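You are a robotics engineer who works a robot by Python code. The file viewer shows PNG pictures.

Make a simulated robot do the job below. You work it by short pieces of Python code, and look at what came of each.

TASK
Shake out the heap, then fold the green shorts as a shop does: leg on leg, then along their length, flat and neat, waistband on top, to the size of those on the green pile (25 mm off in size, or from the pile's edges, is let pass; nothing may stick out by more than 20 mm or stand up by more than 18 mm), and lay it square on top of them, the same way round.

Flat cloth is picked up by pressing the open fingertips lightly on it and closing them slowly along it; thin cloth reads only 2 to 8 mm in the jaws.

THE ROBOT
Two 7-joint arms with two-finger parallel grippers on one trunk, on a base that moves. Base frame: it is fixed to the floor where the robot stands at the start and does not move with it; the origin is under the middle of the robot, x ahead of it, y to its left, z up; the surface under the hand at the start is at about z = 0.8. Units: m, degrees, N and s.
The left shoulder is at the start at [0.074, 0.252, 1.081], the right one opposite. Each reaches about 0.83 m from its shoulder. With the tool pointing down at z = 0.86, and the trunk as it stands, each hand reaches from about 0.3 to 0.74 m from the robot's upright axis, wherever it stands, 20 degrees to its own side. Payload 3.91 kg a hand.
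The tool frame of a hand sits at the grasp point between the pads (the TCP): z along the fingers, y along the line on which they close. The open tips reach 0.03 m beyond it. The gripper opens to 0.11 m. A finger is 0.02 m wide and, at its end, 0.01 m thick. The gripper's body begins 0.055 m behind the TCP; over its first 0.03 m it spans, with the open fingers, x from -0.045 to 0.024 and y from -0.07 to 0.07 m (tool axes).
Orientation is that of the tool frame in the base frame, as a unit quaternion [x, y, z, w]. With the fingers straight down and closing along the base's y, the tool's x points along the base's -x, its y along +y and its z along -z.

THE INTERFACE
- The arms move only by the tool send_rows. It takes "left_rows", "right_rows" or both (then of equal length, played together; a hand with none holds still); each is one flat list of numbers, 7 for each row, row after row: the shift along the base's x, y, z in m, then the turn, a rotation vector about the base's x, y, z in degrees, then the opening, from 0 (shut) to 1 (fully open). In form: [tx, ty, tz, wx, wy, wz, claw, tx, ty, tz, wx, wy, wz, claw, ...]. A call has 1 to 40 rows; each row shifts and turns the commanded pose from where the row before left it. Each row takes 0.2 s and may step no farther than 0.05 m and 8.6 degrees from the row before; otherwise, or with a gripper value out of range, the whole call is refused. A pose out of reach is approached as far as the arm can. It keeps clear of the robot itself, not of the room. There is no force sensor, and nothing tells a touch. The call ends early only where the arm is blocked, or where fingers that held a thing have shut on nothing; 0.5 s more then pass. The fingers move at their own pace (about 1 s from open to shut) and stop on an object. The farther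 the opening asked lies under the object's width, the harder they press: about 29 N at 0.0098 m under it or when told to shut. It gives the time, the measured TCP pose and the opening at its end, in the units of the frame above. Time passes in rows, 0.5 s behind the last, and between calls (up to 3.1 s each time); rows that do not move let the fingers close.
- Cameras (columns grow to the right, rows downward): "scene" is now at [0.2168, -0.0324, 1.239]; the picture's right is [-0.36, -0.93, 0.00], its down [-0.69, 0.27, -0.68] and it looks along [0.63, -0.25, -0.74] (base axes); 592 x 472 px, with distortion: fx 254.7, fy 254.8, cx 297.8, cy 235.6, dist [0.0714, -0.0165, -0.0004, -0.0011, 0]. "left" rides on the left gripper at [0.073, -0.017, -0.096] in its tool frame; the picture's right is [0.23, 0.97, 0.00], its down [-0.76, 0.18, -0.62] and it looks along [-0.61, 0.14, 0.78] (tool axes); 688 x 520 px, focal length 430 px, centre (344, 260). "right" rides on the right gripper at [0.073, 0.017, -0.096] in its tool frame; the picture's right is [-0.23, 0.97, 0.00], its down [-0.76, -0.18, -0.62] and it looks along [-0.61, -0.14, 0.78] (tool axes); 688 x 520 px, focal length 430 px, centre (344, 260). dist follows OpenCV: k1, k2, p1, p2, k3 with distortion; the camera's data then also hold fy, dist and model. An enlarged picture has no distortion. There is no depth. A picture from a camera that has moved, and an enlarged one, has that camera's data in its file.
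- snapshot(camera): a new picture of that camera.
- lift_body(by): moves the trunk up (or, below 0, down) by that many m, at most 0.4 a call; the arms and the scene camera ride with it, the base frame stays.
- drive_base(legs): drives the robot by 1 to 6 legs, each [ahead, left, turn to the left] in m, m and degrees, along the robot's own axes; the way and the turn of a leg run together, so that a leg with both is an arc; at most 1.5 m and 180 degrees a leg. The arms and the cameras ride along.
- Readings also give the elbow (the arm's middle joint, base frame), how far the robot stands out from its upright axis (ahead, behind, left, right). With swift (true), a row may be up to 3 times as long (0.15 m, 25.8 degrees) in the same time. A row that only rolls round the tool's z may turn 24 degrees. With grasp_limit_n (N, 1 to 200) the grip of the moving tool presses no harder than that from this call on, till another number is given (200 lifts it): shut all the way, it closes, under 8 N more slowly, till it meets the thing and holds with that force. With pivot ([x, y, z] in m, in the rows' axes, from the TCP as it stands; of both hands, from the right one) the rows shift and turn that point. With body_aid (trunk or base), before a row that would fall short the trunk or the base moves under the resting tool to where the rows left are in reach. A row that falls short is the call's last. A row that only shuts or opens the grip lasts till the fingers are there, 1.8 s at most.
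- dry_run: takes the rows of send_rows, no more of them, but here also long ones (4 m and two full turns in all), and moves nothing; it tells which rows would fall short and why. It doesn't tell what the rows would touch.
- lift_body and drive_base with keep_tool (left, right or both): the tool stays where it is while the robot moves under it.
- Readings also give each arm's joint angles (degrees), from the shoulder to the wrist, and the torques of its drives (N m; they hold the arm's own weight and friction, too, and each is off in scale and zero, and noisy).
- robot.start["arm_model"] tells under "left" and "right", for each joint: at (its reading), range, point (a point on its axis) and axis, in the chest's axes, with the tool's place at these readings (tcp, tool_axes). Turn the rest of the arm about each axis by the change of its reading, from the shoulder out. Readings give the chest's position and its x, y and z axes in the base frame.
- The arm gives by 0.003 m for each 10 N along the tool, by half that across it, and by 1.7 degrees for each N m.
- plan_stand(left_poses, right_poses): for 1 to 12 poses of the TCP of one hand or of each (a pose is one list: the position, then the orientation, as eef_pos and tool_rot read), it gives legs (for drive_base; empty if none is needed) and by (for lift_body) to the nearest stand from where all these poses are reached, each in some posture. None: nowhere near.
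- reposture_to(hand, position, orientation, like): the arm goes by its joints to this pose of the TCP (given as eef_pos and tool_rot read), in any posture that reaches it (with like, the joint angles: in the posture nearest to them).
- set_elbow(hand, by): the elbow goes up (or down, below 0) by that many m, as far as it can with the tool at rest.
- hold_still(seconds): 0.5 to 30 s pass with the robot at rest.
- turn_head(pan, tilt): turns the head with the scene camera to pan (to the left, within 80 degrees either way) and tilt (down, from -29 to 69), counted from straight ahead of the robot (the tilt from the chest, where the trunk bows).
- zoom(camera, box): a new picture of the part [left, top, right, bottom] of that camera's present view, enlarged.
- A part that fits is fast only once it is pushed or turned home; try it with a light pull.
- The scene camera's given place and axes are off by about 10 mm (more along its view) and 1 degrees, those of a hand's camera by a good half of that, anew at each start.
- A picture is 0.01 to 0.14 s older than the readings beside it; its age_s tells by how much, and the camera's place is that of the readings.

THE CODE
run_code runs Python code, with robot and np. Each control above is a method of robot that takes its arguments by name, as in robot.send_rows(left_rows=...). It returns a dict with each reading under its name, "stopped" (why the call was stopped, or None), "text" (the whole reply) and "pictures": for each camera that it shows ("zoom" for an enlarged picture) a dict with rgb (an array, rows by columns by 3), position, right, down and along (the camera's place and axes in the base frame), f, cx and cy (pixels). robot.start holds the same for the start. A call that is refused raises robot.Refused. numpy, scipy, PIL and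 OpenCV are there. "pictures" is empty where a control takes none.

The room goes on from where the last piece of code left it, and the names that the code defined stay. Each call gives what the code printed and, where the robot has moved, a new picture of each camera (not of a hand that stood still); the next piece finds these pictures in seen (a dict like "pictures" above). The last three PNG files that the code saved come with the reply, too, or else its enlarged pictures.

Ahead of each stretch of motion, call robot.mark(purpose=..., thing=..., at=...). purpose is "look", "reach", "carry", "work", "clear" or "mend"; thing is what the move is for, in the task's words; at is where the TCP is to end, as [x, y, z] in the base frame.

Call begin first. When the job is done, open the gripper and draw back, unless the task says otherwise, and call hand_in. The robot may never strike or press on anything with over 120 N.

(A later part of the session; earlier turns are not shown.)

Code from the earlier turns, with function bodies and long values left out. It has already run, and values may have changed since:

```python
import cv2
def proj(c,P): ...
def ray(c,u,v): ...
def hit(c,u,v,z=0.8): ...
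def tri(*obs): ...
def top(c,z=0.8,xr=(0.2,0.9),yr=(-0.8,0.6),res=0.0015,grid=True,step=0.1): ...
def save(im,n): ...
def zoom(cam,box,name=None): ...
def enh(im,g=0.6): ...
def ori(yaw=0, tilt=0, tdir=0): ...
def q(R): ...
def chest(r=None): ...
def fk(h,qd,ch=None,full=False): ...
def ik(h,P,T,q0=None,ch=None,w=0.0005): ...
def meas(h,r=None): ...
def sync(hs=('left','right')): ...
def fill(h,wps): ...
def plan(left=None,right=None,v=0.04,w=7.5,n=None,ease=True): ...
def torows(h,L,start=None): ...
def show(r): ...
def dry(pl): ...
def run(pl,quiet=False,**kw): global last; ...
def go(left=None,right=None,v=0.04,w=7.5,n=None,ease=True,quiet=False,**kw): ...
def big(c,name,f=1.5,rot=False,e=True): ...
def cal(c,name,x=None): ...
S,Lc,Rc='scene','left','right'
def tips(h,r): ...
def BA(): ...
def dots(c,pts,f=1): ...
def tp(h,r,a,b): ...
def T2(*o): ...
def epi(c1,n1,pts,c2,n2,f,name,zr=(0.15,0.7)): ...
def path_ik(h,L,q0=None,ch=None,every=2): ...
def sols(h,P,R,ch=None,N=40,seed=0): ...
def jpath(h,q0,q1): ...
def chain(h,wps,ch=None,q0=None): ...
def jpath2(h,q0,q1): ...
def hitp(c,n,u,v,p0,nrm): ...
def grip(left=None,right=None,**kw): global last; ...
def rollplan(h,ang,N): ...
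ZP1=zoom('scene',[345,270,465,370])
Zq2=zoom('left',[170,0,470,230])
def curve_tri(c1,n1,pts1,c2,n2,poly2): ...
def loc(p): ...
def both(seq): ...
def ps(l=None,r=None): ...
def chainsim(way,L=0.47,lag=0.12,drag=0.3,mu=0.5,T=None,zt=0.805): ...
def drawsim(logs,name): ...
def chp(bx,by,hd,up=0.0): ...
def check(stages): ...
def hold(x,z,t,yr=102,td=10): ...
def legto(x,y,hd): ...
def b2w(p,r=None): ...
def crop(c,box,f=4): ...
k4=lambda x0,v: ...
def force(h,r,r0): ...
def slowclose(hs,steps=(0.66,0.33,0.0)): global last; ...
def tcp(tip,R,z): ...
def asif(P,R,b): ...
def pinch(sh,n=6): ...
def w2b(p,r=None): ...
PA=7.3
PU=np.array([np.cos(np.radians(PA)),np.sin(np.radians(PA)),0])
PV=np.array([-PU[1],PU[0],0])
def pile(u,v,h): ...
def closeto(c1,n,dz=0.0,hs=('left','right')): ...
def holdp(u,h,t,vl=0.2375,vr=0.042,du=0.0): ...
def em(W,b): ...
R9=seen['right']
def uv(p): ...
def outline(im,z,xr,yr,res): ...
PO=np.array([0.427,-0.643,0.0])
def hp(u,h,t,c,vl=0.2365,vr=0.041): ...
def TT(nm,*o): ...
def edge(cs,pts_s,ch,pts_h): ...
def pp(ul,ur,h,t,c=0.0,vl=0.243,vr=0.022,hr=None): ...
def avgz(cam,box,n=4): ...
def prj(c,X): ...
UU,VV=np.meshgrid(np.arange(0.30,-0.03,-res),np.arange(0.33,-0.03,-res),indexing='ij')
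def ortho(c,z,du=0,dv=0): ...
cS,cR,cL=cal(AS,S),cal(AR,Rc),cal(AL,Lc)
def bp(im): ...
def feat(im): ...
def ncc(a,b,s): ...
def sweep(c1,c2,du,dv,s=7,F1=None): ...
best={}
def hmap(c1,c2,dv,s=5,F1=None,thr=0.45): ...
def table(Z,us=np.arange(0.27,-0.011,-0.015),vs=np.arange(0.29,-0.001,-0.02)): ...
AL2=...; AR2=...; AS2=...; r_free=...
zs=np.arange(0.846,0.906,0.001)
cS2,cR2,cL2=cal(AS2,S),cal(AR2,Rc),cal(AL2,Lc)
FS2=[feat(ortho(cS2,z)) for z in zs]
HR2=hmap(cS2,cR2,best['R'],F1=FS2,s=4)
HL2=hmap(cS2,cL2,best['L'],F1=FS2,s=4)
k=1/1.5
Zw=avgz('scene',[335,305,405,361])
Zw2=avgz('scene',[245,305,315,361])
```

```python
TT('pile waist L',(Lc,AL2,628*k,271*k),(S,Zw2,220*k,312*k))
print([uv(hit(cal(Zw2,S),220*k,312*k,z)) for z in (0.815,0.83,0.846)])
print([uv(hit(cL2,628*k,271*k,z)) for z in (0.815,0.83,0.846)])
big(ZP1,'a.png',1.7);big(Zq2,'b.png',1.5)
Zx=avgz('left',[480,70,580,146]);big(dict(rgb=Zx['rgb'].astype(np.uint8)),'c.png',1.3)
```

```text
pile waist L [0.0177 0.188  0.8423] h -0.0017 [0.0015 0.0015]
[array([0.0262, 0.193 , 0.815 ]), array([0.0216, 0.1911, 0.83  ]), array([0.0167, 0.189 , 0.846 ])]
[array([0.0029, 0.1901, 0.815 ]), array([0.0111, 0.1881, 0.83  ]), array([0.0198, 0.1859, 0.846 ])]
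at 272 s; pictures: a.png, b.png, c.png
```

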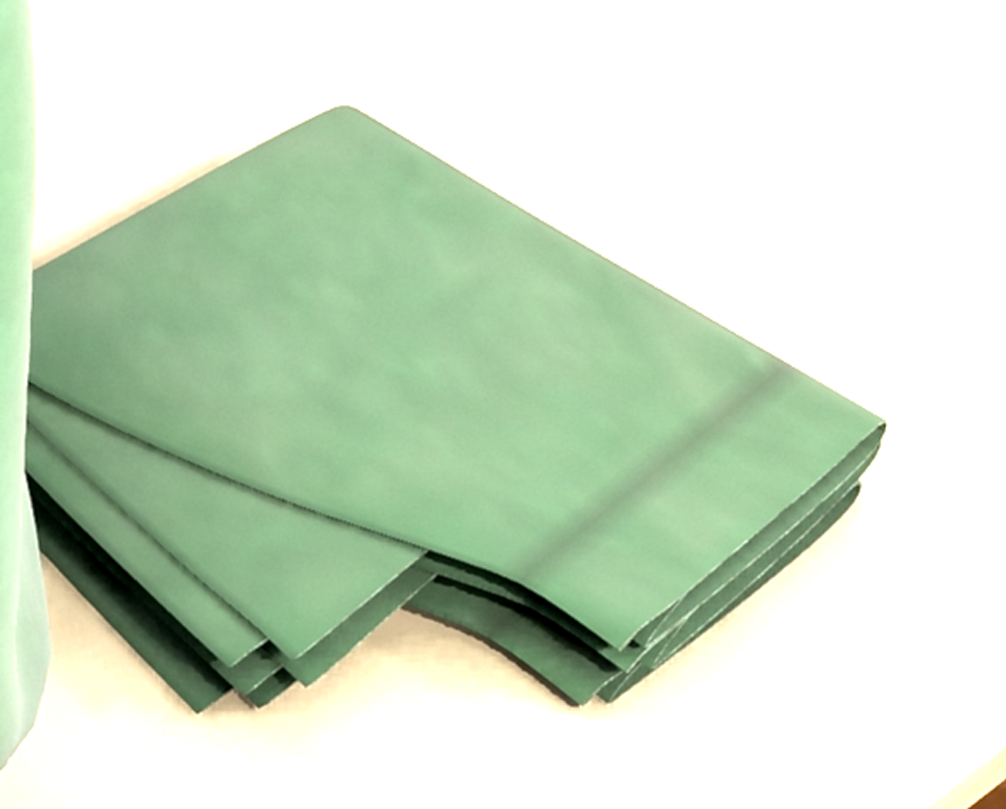

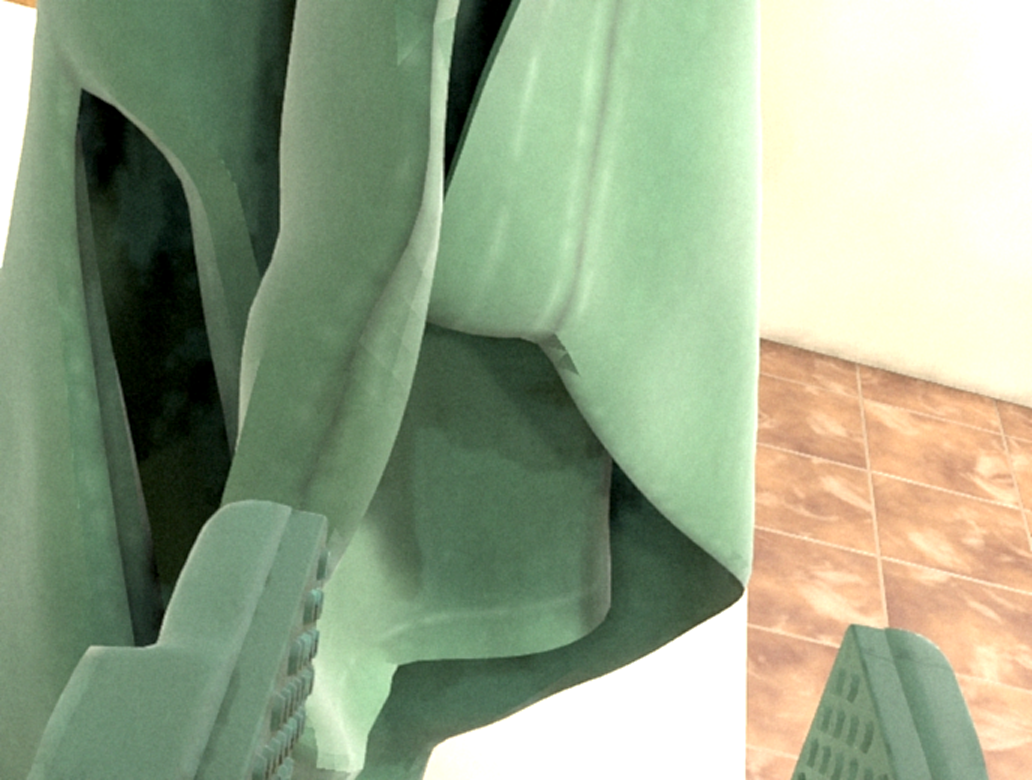

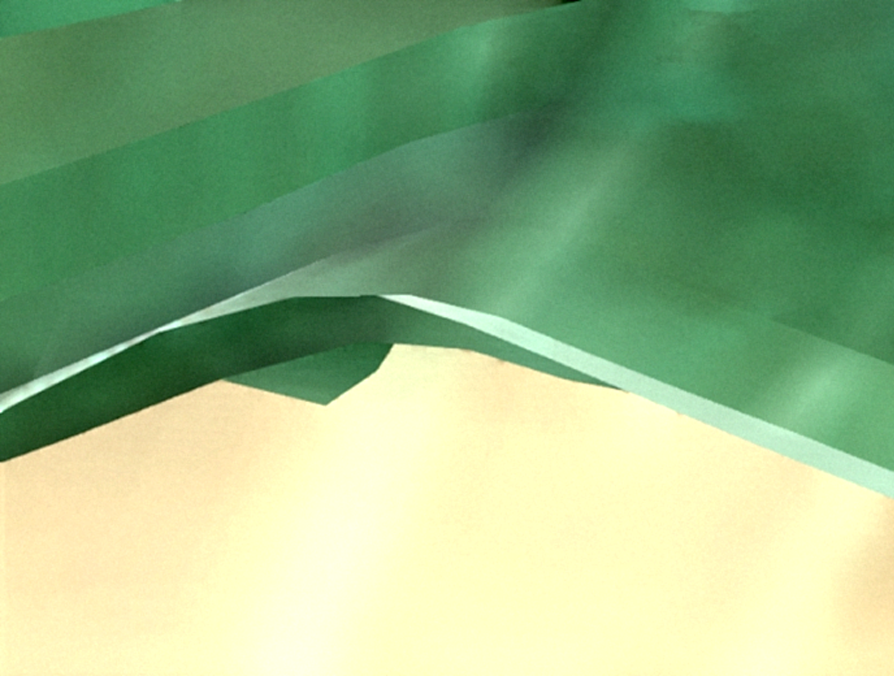

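```python
cP=cal(ZP1,S);j=1/1.7
for nm,px,z in [('far R',(345,104),0.848),('waist R',(885,423),0.847),('waist L up',(620,650),0.843),('waist L low',(646,648),0.840),('hem up',(294,658),0.842),('hem up2',(232,666),0.838),('hem notch',(426,552),0.844),('2nd waist L',(627,671),0.826),('3rd waist L',(580,706),0.808),('3rd waist R',(860,487),0.812)]:
    print(nm,uv(hit(cP,px[0]*j,px[1]*j,z)))
UU0,VV0=UU,VV
UU,VV=np.meshgrid(np.arange(0.32,-0.04,-0.0005),np.arange(0.34,-0.04,-0.0005),indexing='ij')
def gridimg(im):
    im=np.ascontiguousarray(np.clip(im,0,255).astype(np.uint8))
    for u in np.arange(0,0.31,0.05):
        y=int(round((0.32-u)/0.0005));cv2.line(im,(0,y),(im.shape[1],y),(255,255,0),1);cv2.putText(im,'%.2f'%u,(2,y-3),0,0.5,(255,0,0),1)
    for v in np.arange(0,0.31,0.05):
        x=int(round((0.34-v)/0.0005));cv2.line(im,(x,0),(x,im.shape[0]),(255,255,0),1);cv2.putText(im,'%.2f'%v,(x+2,14),0,0.5,(255,0,0),1)
    return im
save(gridimg(ortho(cP,0.845)*1.3),'a.png');save(gridimg(ortho(cS,0.856)*1.5),'b.png')
UUf,VVf=UU,VV;UU,VV=UU0,VV0
```

```text
far R [0.2643 0.0042 0.848 ]
waist R [-7.00e-04  3.70e-03  8.47e-01]
waist L up [7.000e-04 1.903e-01 8.430e-01]
waist L low [-0.0033  0.1789  0.84  ]
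hem up [0.0675 0.2882 0.842 ]
hem up2 [0.0802 0.306  0.838 ]
hem notch [0.0686 0.2099 0.844 ]
2nd waist L [1.000e-04 1.805e-01 8.260e-01]
3rd waist L [0.0078 0.1921 0.808 ]
3rd waist R [-1.00e-04  4.90e-03  8.12e-01]
at 272 s; pictures: a.png, b.png
```

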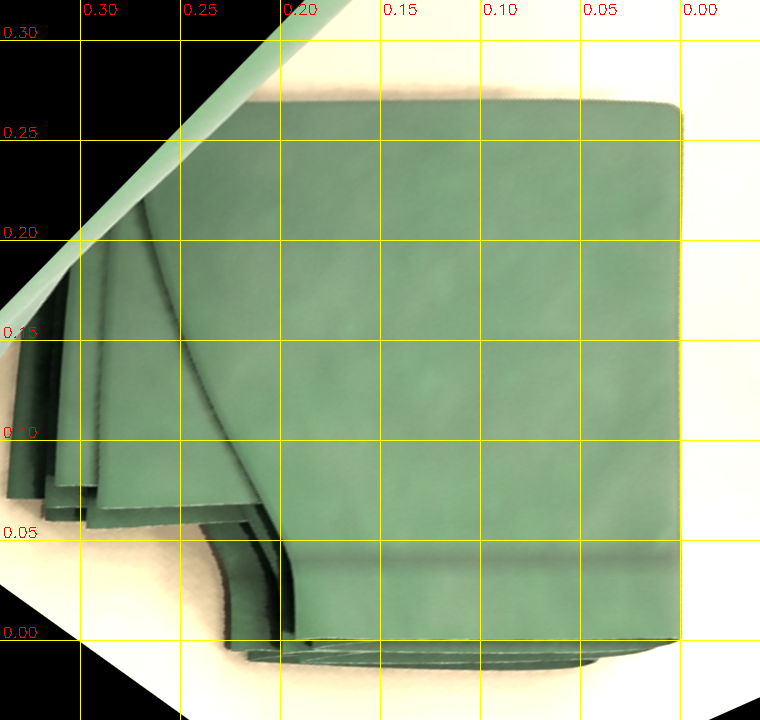

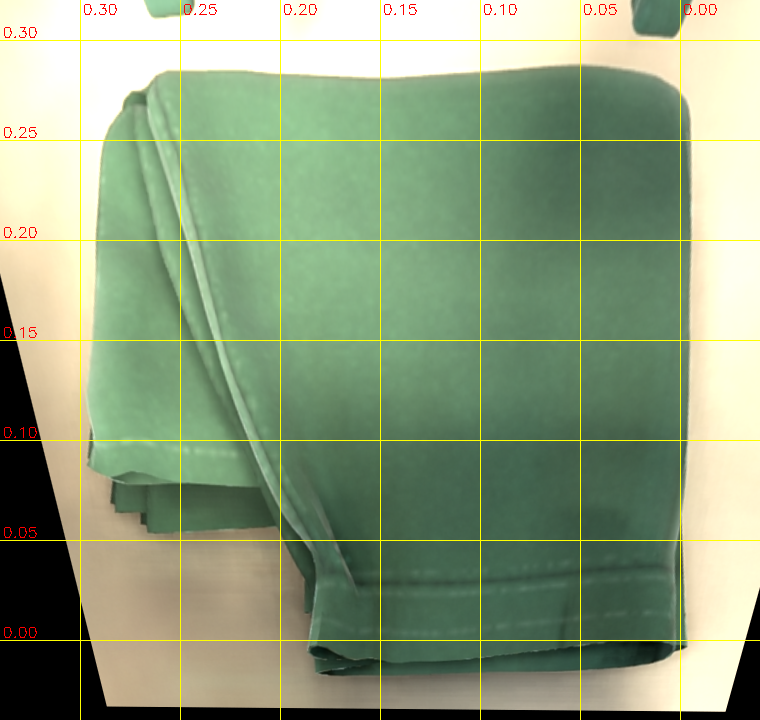

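```python
VL,VR=0.230,0.016
Ws=[pp(0.215,0.215,0.058,4,vl=VL,vr=VR),pp(0.222,0.222,0.036,4,vl=VL,vr=VR),pp(0.222,0.222,0.0175,4,vl=VL,vr=VR,hr=0.018)]
pl=plan(left=[w[0] for w in Ws],right=[w[1] for w in Ws],v=[0.03,0.014,0.006],w=5)
if dry(pl):
    robot.mark(purpose='mend',thing='green shorts: smooth the top half toward the fold',at=[float(x) for x in Ws[-1][1][0]])
    r=run(pl)
    print(force('left',r,r_free),force('right',r,r_free))
    B0=avgz('scene',[195,185,405,365],3);big(dict(rgb=B0['rgb'].astype(np.uint8)),'a.png',1.7)
```

```text
dry 10 every row is in reach
t 274.8 stopped None
left [ 0.6193 -0.3827  0.891 ] err [-0.0003  0.0001 -0.0002] 0.3 gap 0.0 q [124.2, 27.0, -96.1, 88.8, -80.1, 81.1, -28.7] tq [21.33, 1.88, 7.89, -1.15, 0.01, 0.15, 0.01]
right [ 0.648  -0.6029  0.8923] err [ 0.0003 -0.0006  0.0006] 0.4 gap 0.0 q [126.2, 30.3, -98.8, 89.9, -78.3, 79.9, 145.7] tq [26.2, 0.56, 6.41, 0.18, -0.25, 0.04, 0.17]
base [0.089, -0.5468, 7.0] chest [0.1476, -0.5385, 1.0964]
[-0.2 -0.4 -3.2] [ 0.3  1.8 -3.5]
at 275 s; pictures: scene, right, left, a.png
```

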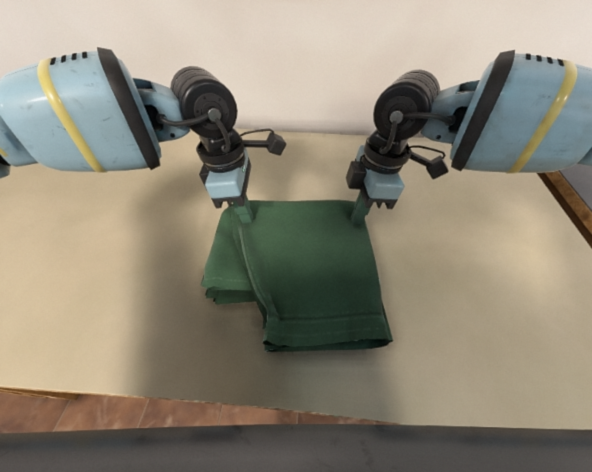

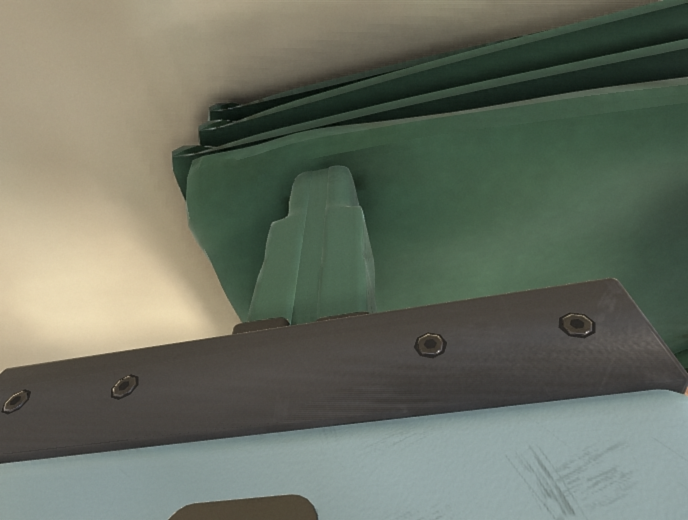

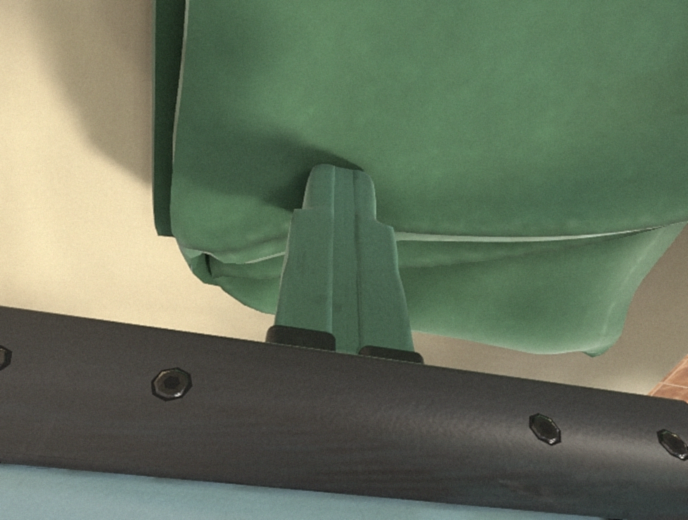

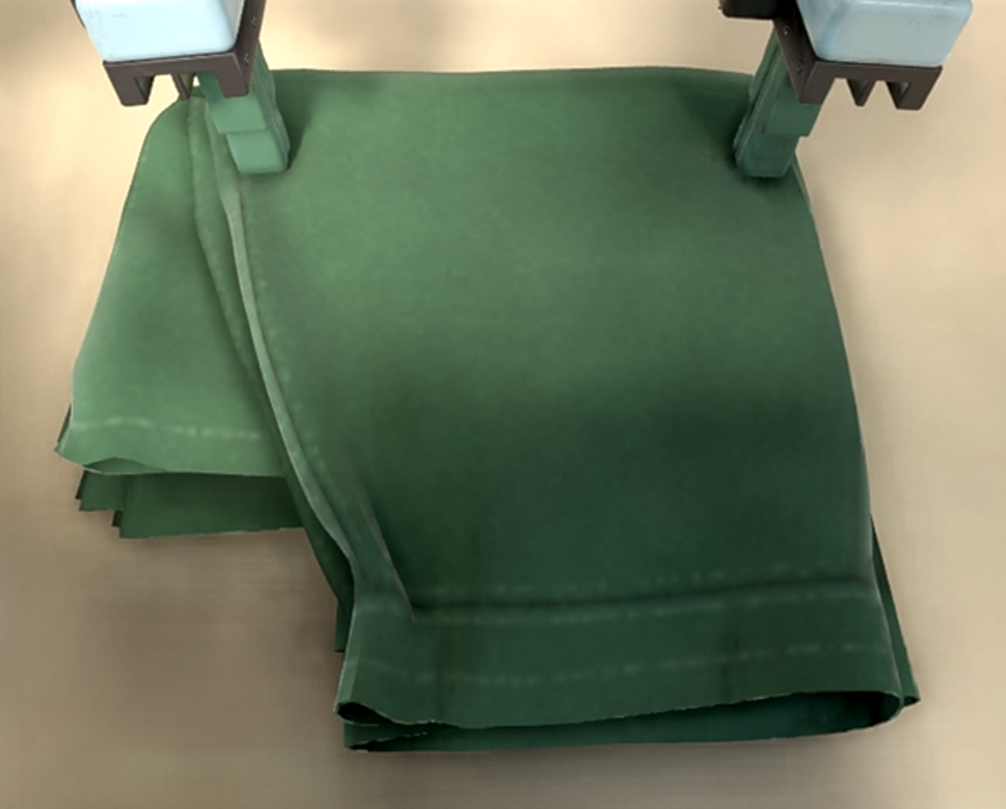

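```python
Wd=[pp(0.223,0.223,0.0165,4,vl=VL,vr=VR,hr=0.018),pp(0.237,0.237,0.0165,4,vl=VL,vr=VR,hr=0.018)]
robot.mark(purpose='mend',thing='green shorts: smooth the top half toward the fold',at=[float(x) for x in Wd[-1][1][0]])
r=go(left=[w[0] for w in Wd],right=[w[1] for w in Wd],v=[0.002,0.003],w=5)
B1=avgz('scene',[195,185,405,365],3);big(dict(rgb=B1['rgb'].astype(np.uint8)),'a.png',1.7)
```

```text
t 276.7 stopped None
left [ 0.6334 -0.3814  0.8904] err [-0.001  -0.0005  0.0002] 0.3 gap 0.0 q [123.8, 25.5, -95.9, 84.7, -79.9, 81.6, -31.2] tq [21.17, 1.43, 8.32, -1.31, -0.2, 0.02, 0.07]
right [ 0.6623 -0.6017  0.8924] err [-0.0003 -0.0013  0.0007] 0.3 gap 0.0 q [125.8, 28.8, -98.5, 85.9, -77.9, 80.5, 143.2] tq [27.59, -0.39, 6.88, -1.27, -0.44, -0.46, 0.12]
base [0.089, -0.5468, 7.0] chest [0.1474, -0.5386, 1.0964]
at 277 s; pictures: scene, right, left, a.png
```

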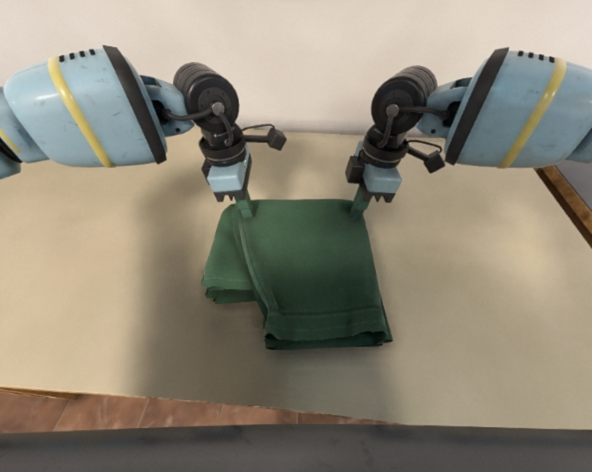

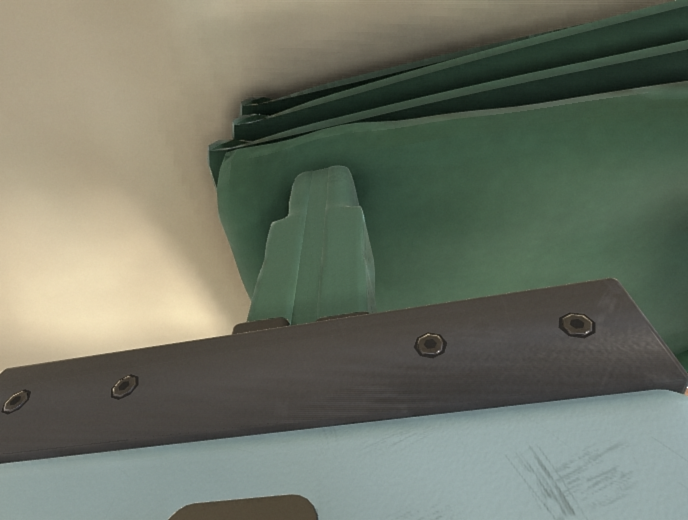

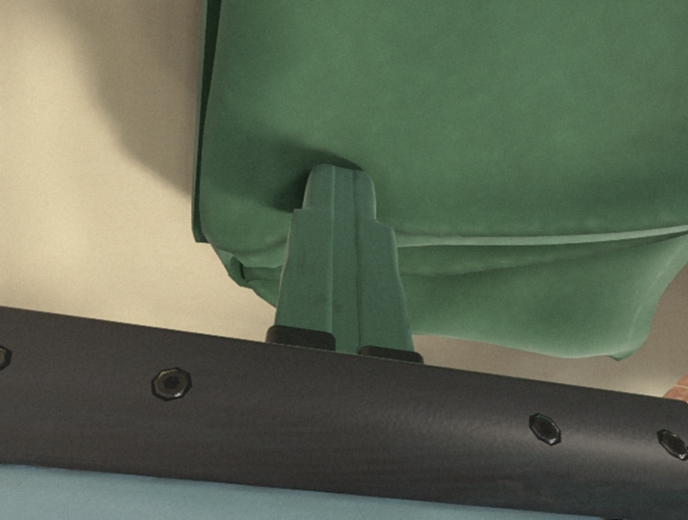

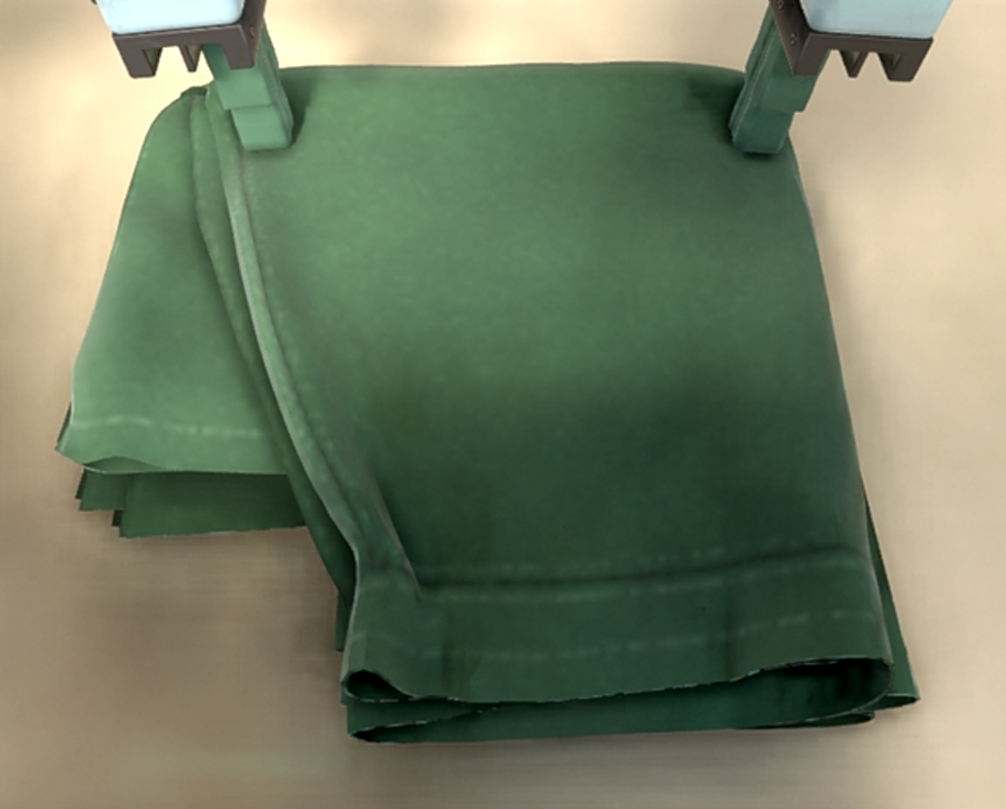

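```python
def sh(c_,n_,f=1.5): big(dict(rgb=c_['rgb'].astype(np.uint8)),n_,f)
Zw=avgz('scene',[330,305,400,361]);sh(Zw,'a.png')
Zw2=avgz('scene',[250,305,320,361]);sh(Zw2,'b.png')
Zl_=avgz('left',[170,170,370,321]);sh(Zl_,'c.png',1.3)
```

```text
at 277 s; pictures: a.png, b.png, c.png
```

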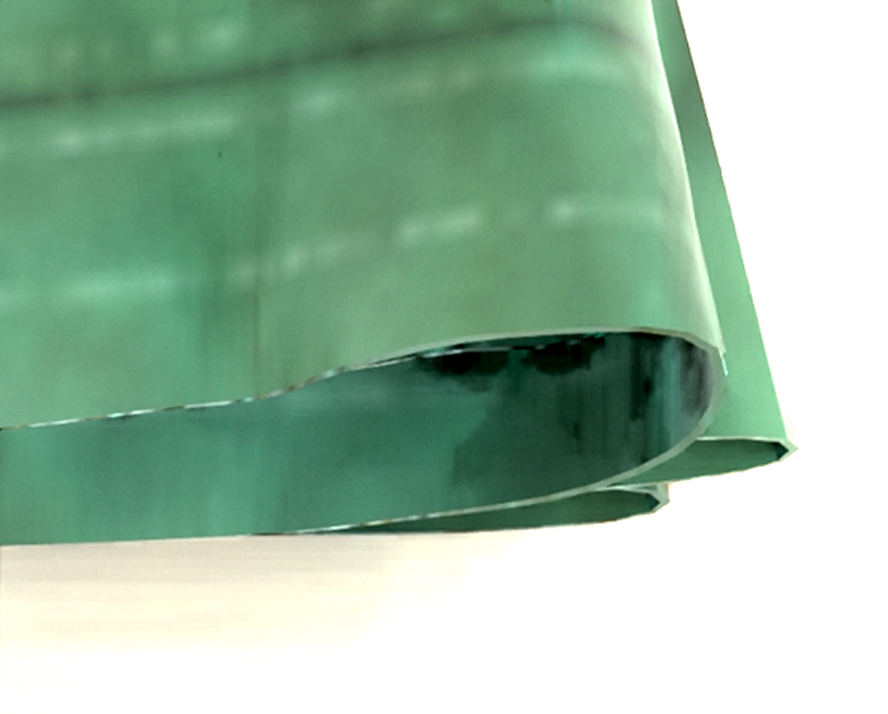

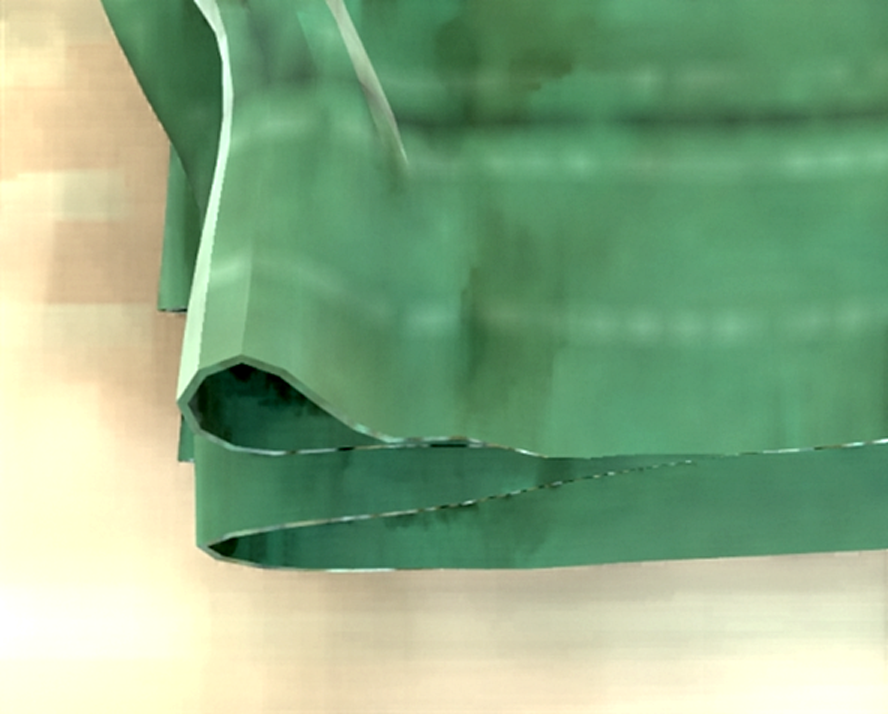

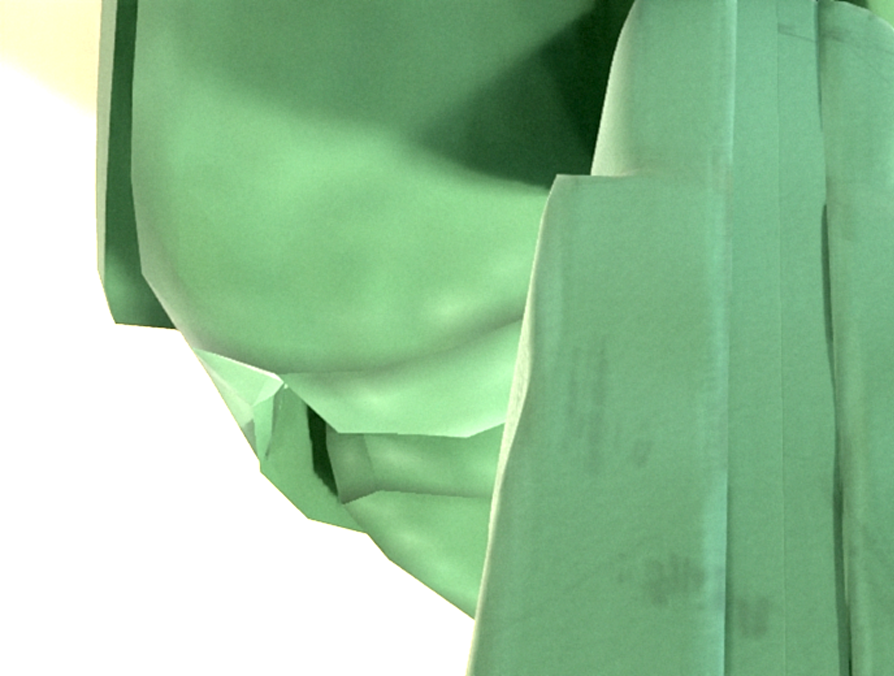

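```python
AL3=avgz('left',[300,130,688,423]);cL3=cal(AL3,Lc)
AS3=avgz('scene',[200,195,300,275]);cS3=cal(AS3,S)
def ort(c,z,ur,vr,r=0.00025,gain=1.5,step=0.02):
    U,V=np.meshgrid(np.arange(ur[1],ur[0],-r),np.arange(vr[1],vr[0],-r),indexing='ij')
    X=PO+U[...,None]*PU+V[...,None]*PV;X[...,2]=z;x,y=prj(c,X)
    im=np.ascontiguousarray(np.clip(cv2.remap(c['rgb'].astype(np.float32),x.astype(np.float32),y.astype(np.float32),cv2.INTER_LINEAR)*gain,0,255).astype(np.uint8))
    for u in np.arange(np.ceil(ur[0]/step)*step,ur[1],step):
        yy=int(round((ur[1]-u)/r));cv2.line(im,(0,yy),(im.shape[1],yy),(255,255,0),1);cv2.putText(im,'%.2f'%u,(2,yy-3),0,0.45,(255,0,0),1)
    for v in np.arange(np.ceil(vr[0]/step)*step,vr[1],step):
        xx=int(round((vr[1]-v)/r));cv2.line(im,(xx,0),(xx,im.shape[0]),(255,255,0),1);cv2.putText(im,'%.2f'%v,(xx+2,14),0,0.45,(255,0,0),1)
    return im
save(np.hstack([ort(cL3,0.862,(0.08,0.29),(0.19,0.31)),ort(cS3,0.862,(0.08,0.29),(0.19,0.31))]),'a.png')
sh(AL3,'b.png')
```

```text
at 277 s; pictures: a.png, b.png
```

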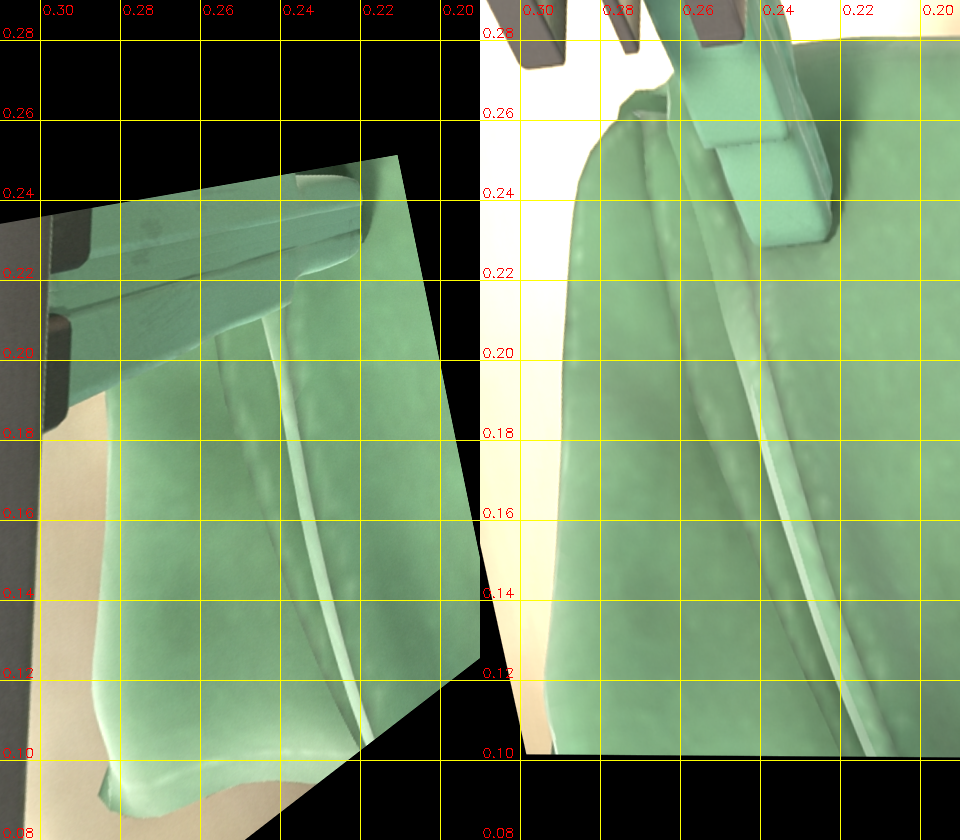

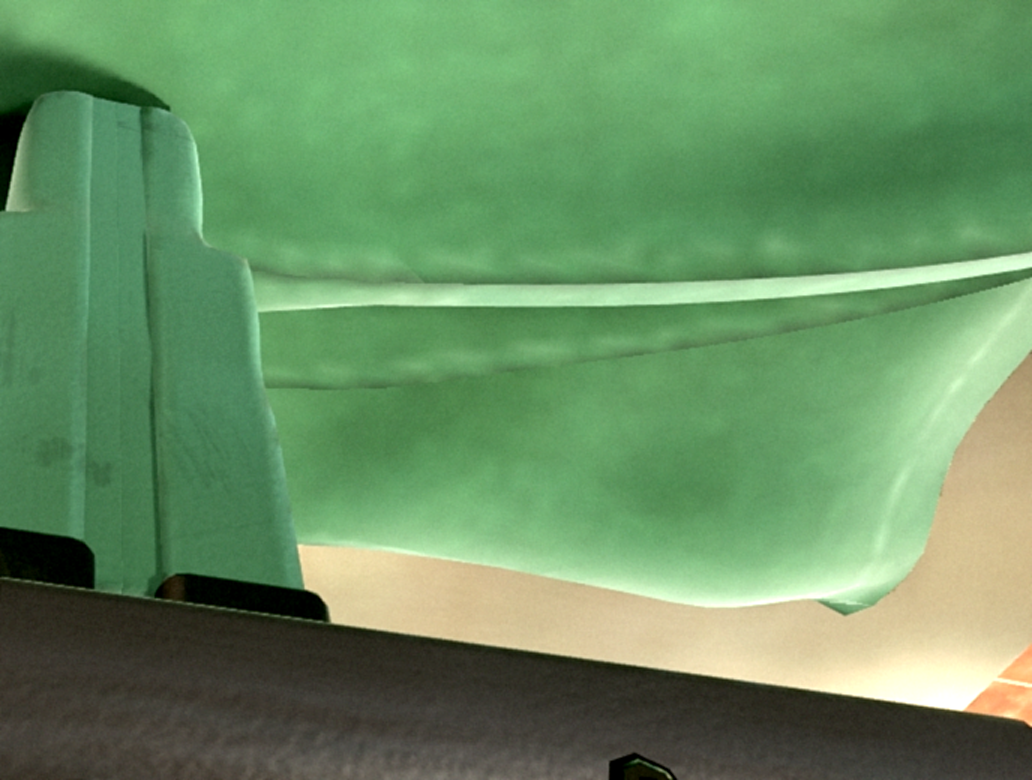

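```python
RS=ori(90+PA+12,10,PA+102)
def ls(u,v,h,R=None):
    R=RS if R is None else R
    return (pile(u,v,h)-0.03*R[:,2],R,0.0)
up=pp(0.236,0.236,0.036,4,vl=VL+0.002)[0]
Wl=[up,ls(0.195,0.258,0.046),ls(0.19,0.2565,0.03),ls(0.19,0.2555,0.0142)]
pl=plan(left=Wl,v=[0.012,0.02,0.012,0.006],w=6)
if dry(pl):
    robot.mark(purpose='mend',thing='green shorts: smooth the under leg toward the fold',at=[float(x) for x in Wl[-1][0]])
    r=run(pl)
    B2=avgz('scene',[195,185,405,365],3);sh(B2,'a.png',1.7)
    Zl_=avgz('left',[220,90,480,286],2);sh(Zl_,'b.png',1.4)
```

```text
dry 11 every row is in reach
t 279.2 stopped None
left [ 0.5843 -0.3707  0.8872] err [-0.0004 -0.0004 -0.0005] 0.2 gap 0.0 q [128.5, 23.6, -102.2, 95.5, -85.0, 90.3, -6.7] tq [20.68, 1.17, 8.07, -1.25, -0.08, 0.36, 0.07]
right [ 0.6627 -0.6016  0.892 ] err [ 0.0001 -0.0012  0.0003] 0.3 gap 0.0 q [125.7, 28.8, -98.5, 85.8, -77.9, 80.5, 143.1] tq [27.77, 0.28, 6.75, -0.77, -0.36, -0.24, 0.16]
base [0.089, -0.5468, 7.0] chest [0.1475, -0.5386, 1.0964]
at 279 s; pictures: scene, left, a.png, b.png
```

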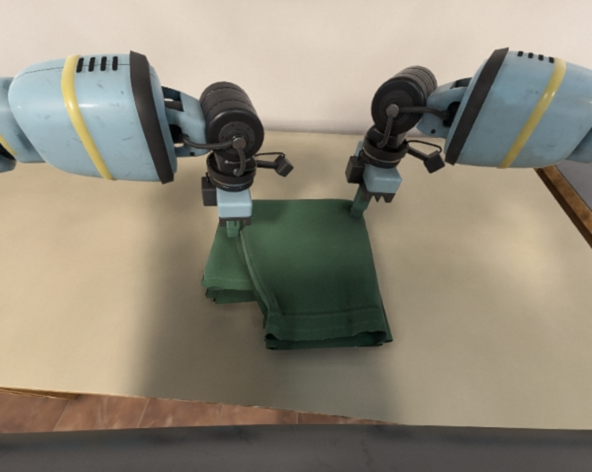

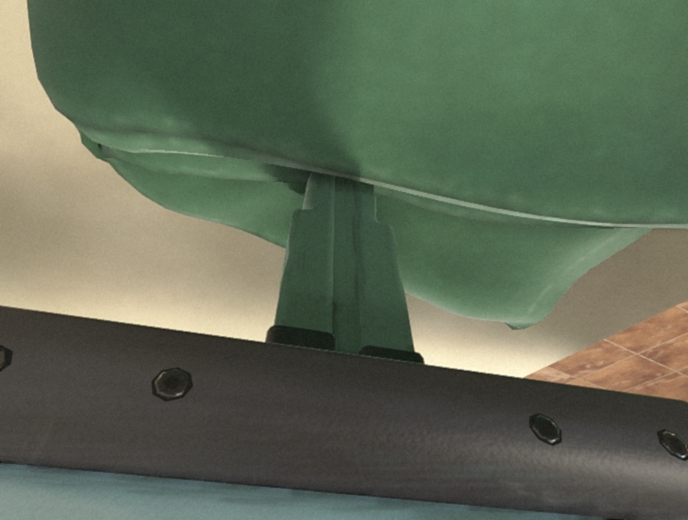

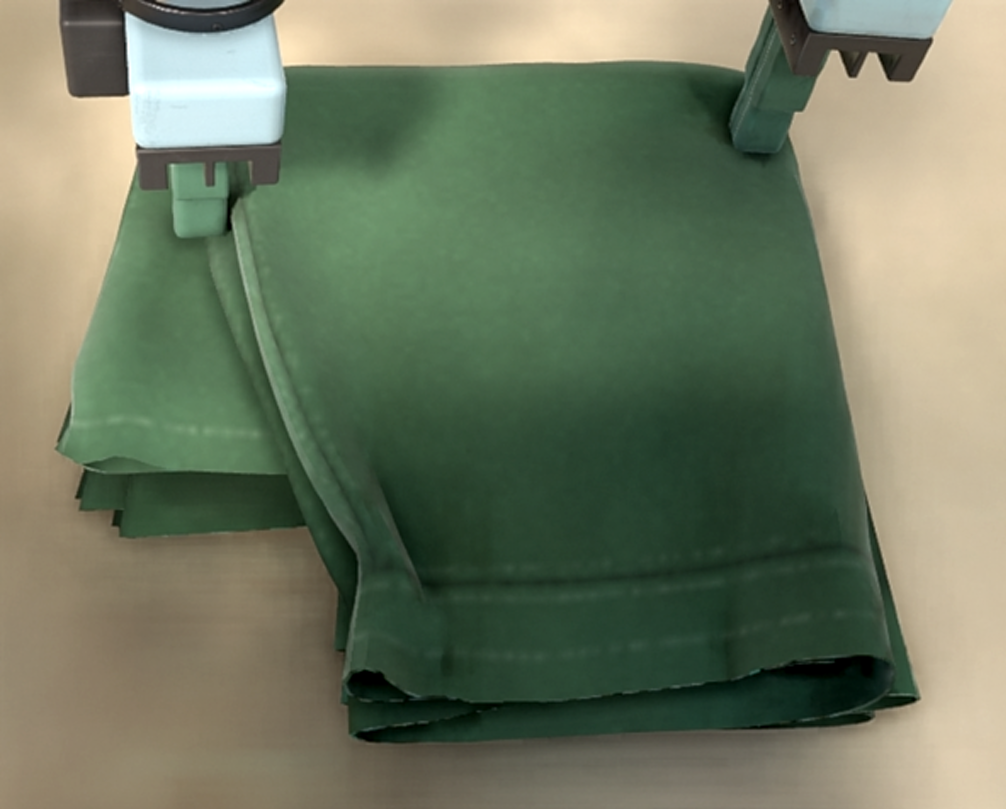

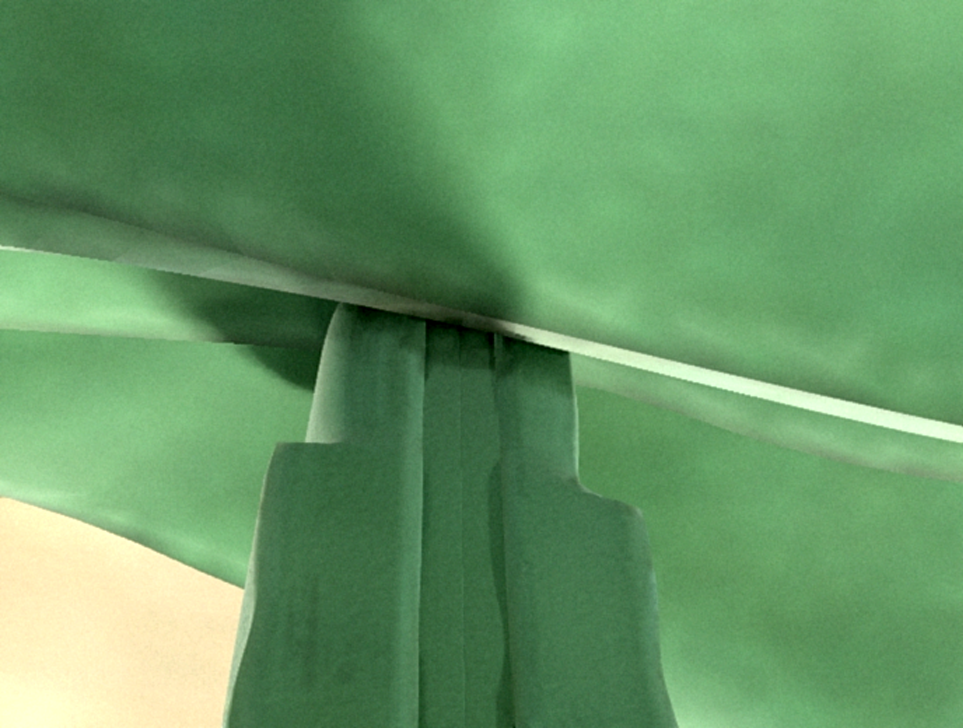

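```python
Wl=[ls(0.1903,0.2555,0.0122),ls(0.200,0.2560,0.0122)]
Wr=[pp(0.237,0.237,0.0175,4,vl=VL,vr=VR)[1],pp(0.241,0.241,0.0175,4,vl=VL,vr=VR)[1]]
robot.mark(purpose='mend',thing='green shorts: smooth the under leg toward the fold',at=[float(x) for x in Wl[-1][0]])
r=go(left=Wl,right=Wr,v=[0.0015,0.0028],w=5)
B3=avgz('scene',[195,185,405,365],3);sh(B3,'a.png',1.7)
```

```text
t 280.8 stopped None
left [ 0.5942 -0.3692  0.8857] err [-0.0004 -0.0006 -0.    ] 0.1 gap 0.0 q [128.1, 22.9, -102.2, 93.0, -85.2, 90.3, -8.6] tq [20.72, 1.21, 7.99, -1.83, -0.2, 0.31, 0.17]
right [ 0.6659 -0.6013  0.8917] err [-0.0006 -0.0014  0.0005] 0.3 gap 0.0 q [125.6, 28.4, -98.5, 84.7, -77.8, 80.6, 142.5] tq [27.27, -0.2, 6.58, -1.3, -0.45, -0.39, 0.12]
base [0.089, -0.5468, 7.0] chest [0.1472, -0.5387, 1.0964]
at 281 s; pictures: scene, right, left, a.png
```

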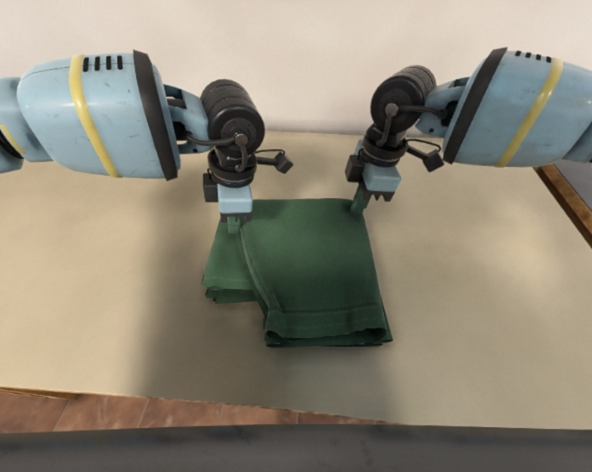

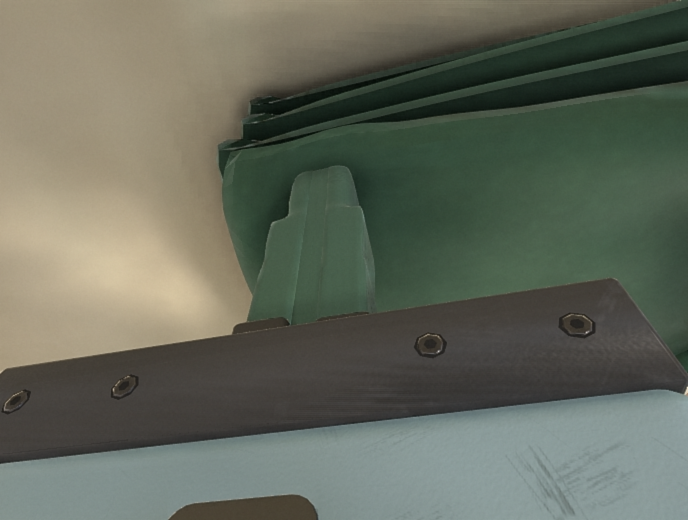

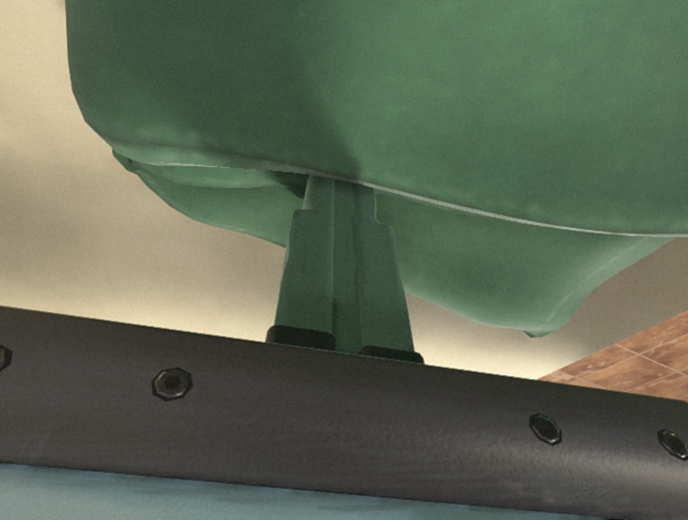

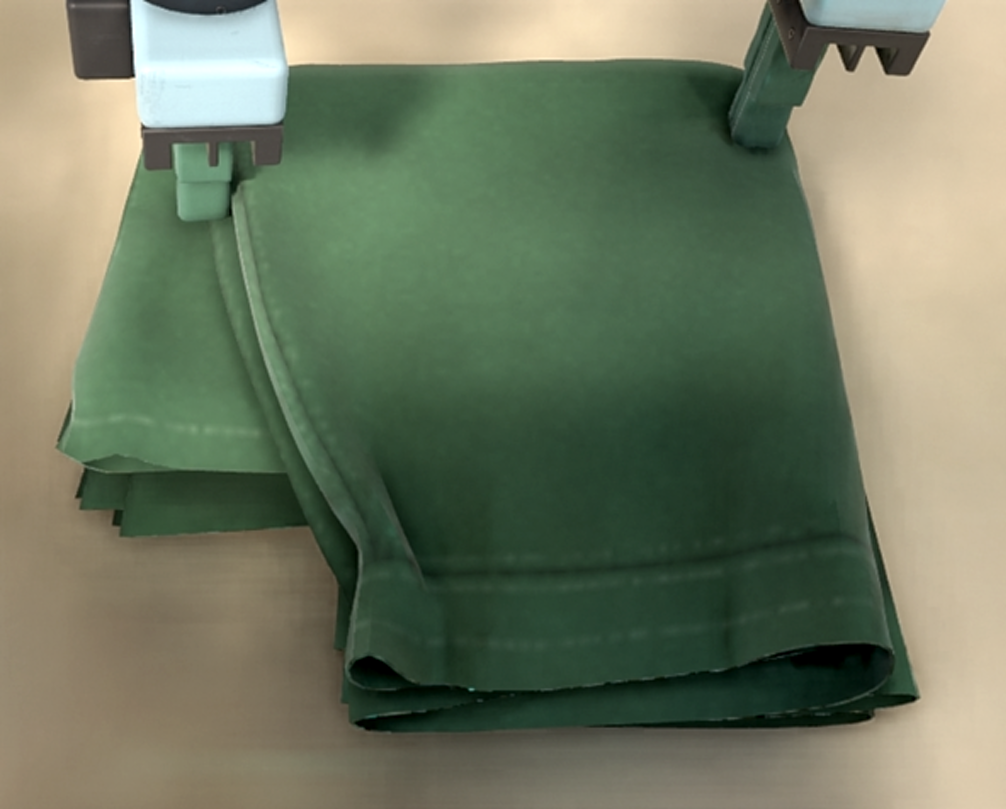

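```python
Wl=[ls(0.2005,0.2560,0.0112),ls(0.213,0.2575,0.0112)]
robot.mark(purpose='mend',thing='green shorts: smooth the under leg toward the fold',at=[float(x) for x in Wl[-1][0]])
r=go(left=Wl,v=[0.0015,0.003],w=5)
B4=avgz('scene',[195,185,405,365],3);sh(B4,'a.png',1.7)
Zw2=avgz('scene',[250,300,320,356]);sh(Zw2,'b.png')
Zw=avgz('scene',[330,300,400,356]);sh(Zw,'c.png')
```

```text
t 282.2 stopped None
left [ 0.6064 -0.3661  0.8853] err [-0.0009 -0.0007  0.0006] 0.1 gap 0.0 q [127.8, 22.2, -102.1, 89.9, -85.3, 90.4, -10.9] tq [20.61, 1.86, 7.85, -2.04, -0.37, 0.16, -0.04]
right [ 0.666  -0.6013  0.8916] err [-0.0005 -0.0014  0.0004] 0.3 gap 0.0 q [125.6, 28.4, -98.5, 84.7, -77.9, 80.6, 142.5] tq [27.65, 0.65, 6.78, -0.81, -0.39, -0.33, 0.13]
base [0.089, -0.5468, 7.0] chest [0.1472, -0.5387, 1.0964]
at 282 s; pictures: scene, left, a.png, b.png, c.png
```

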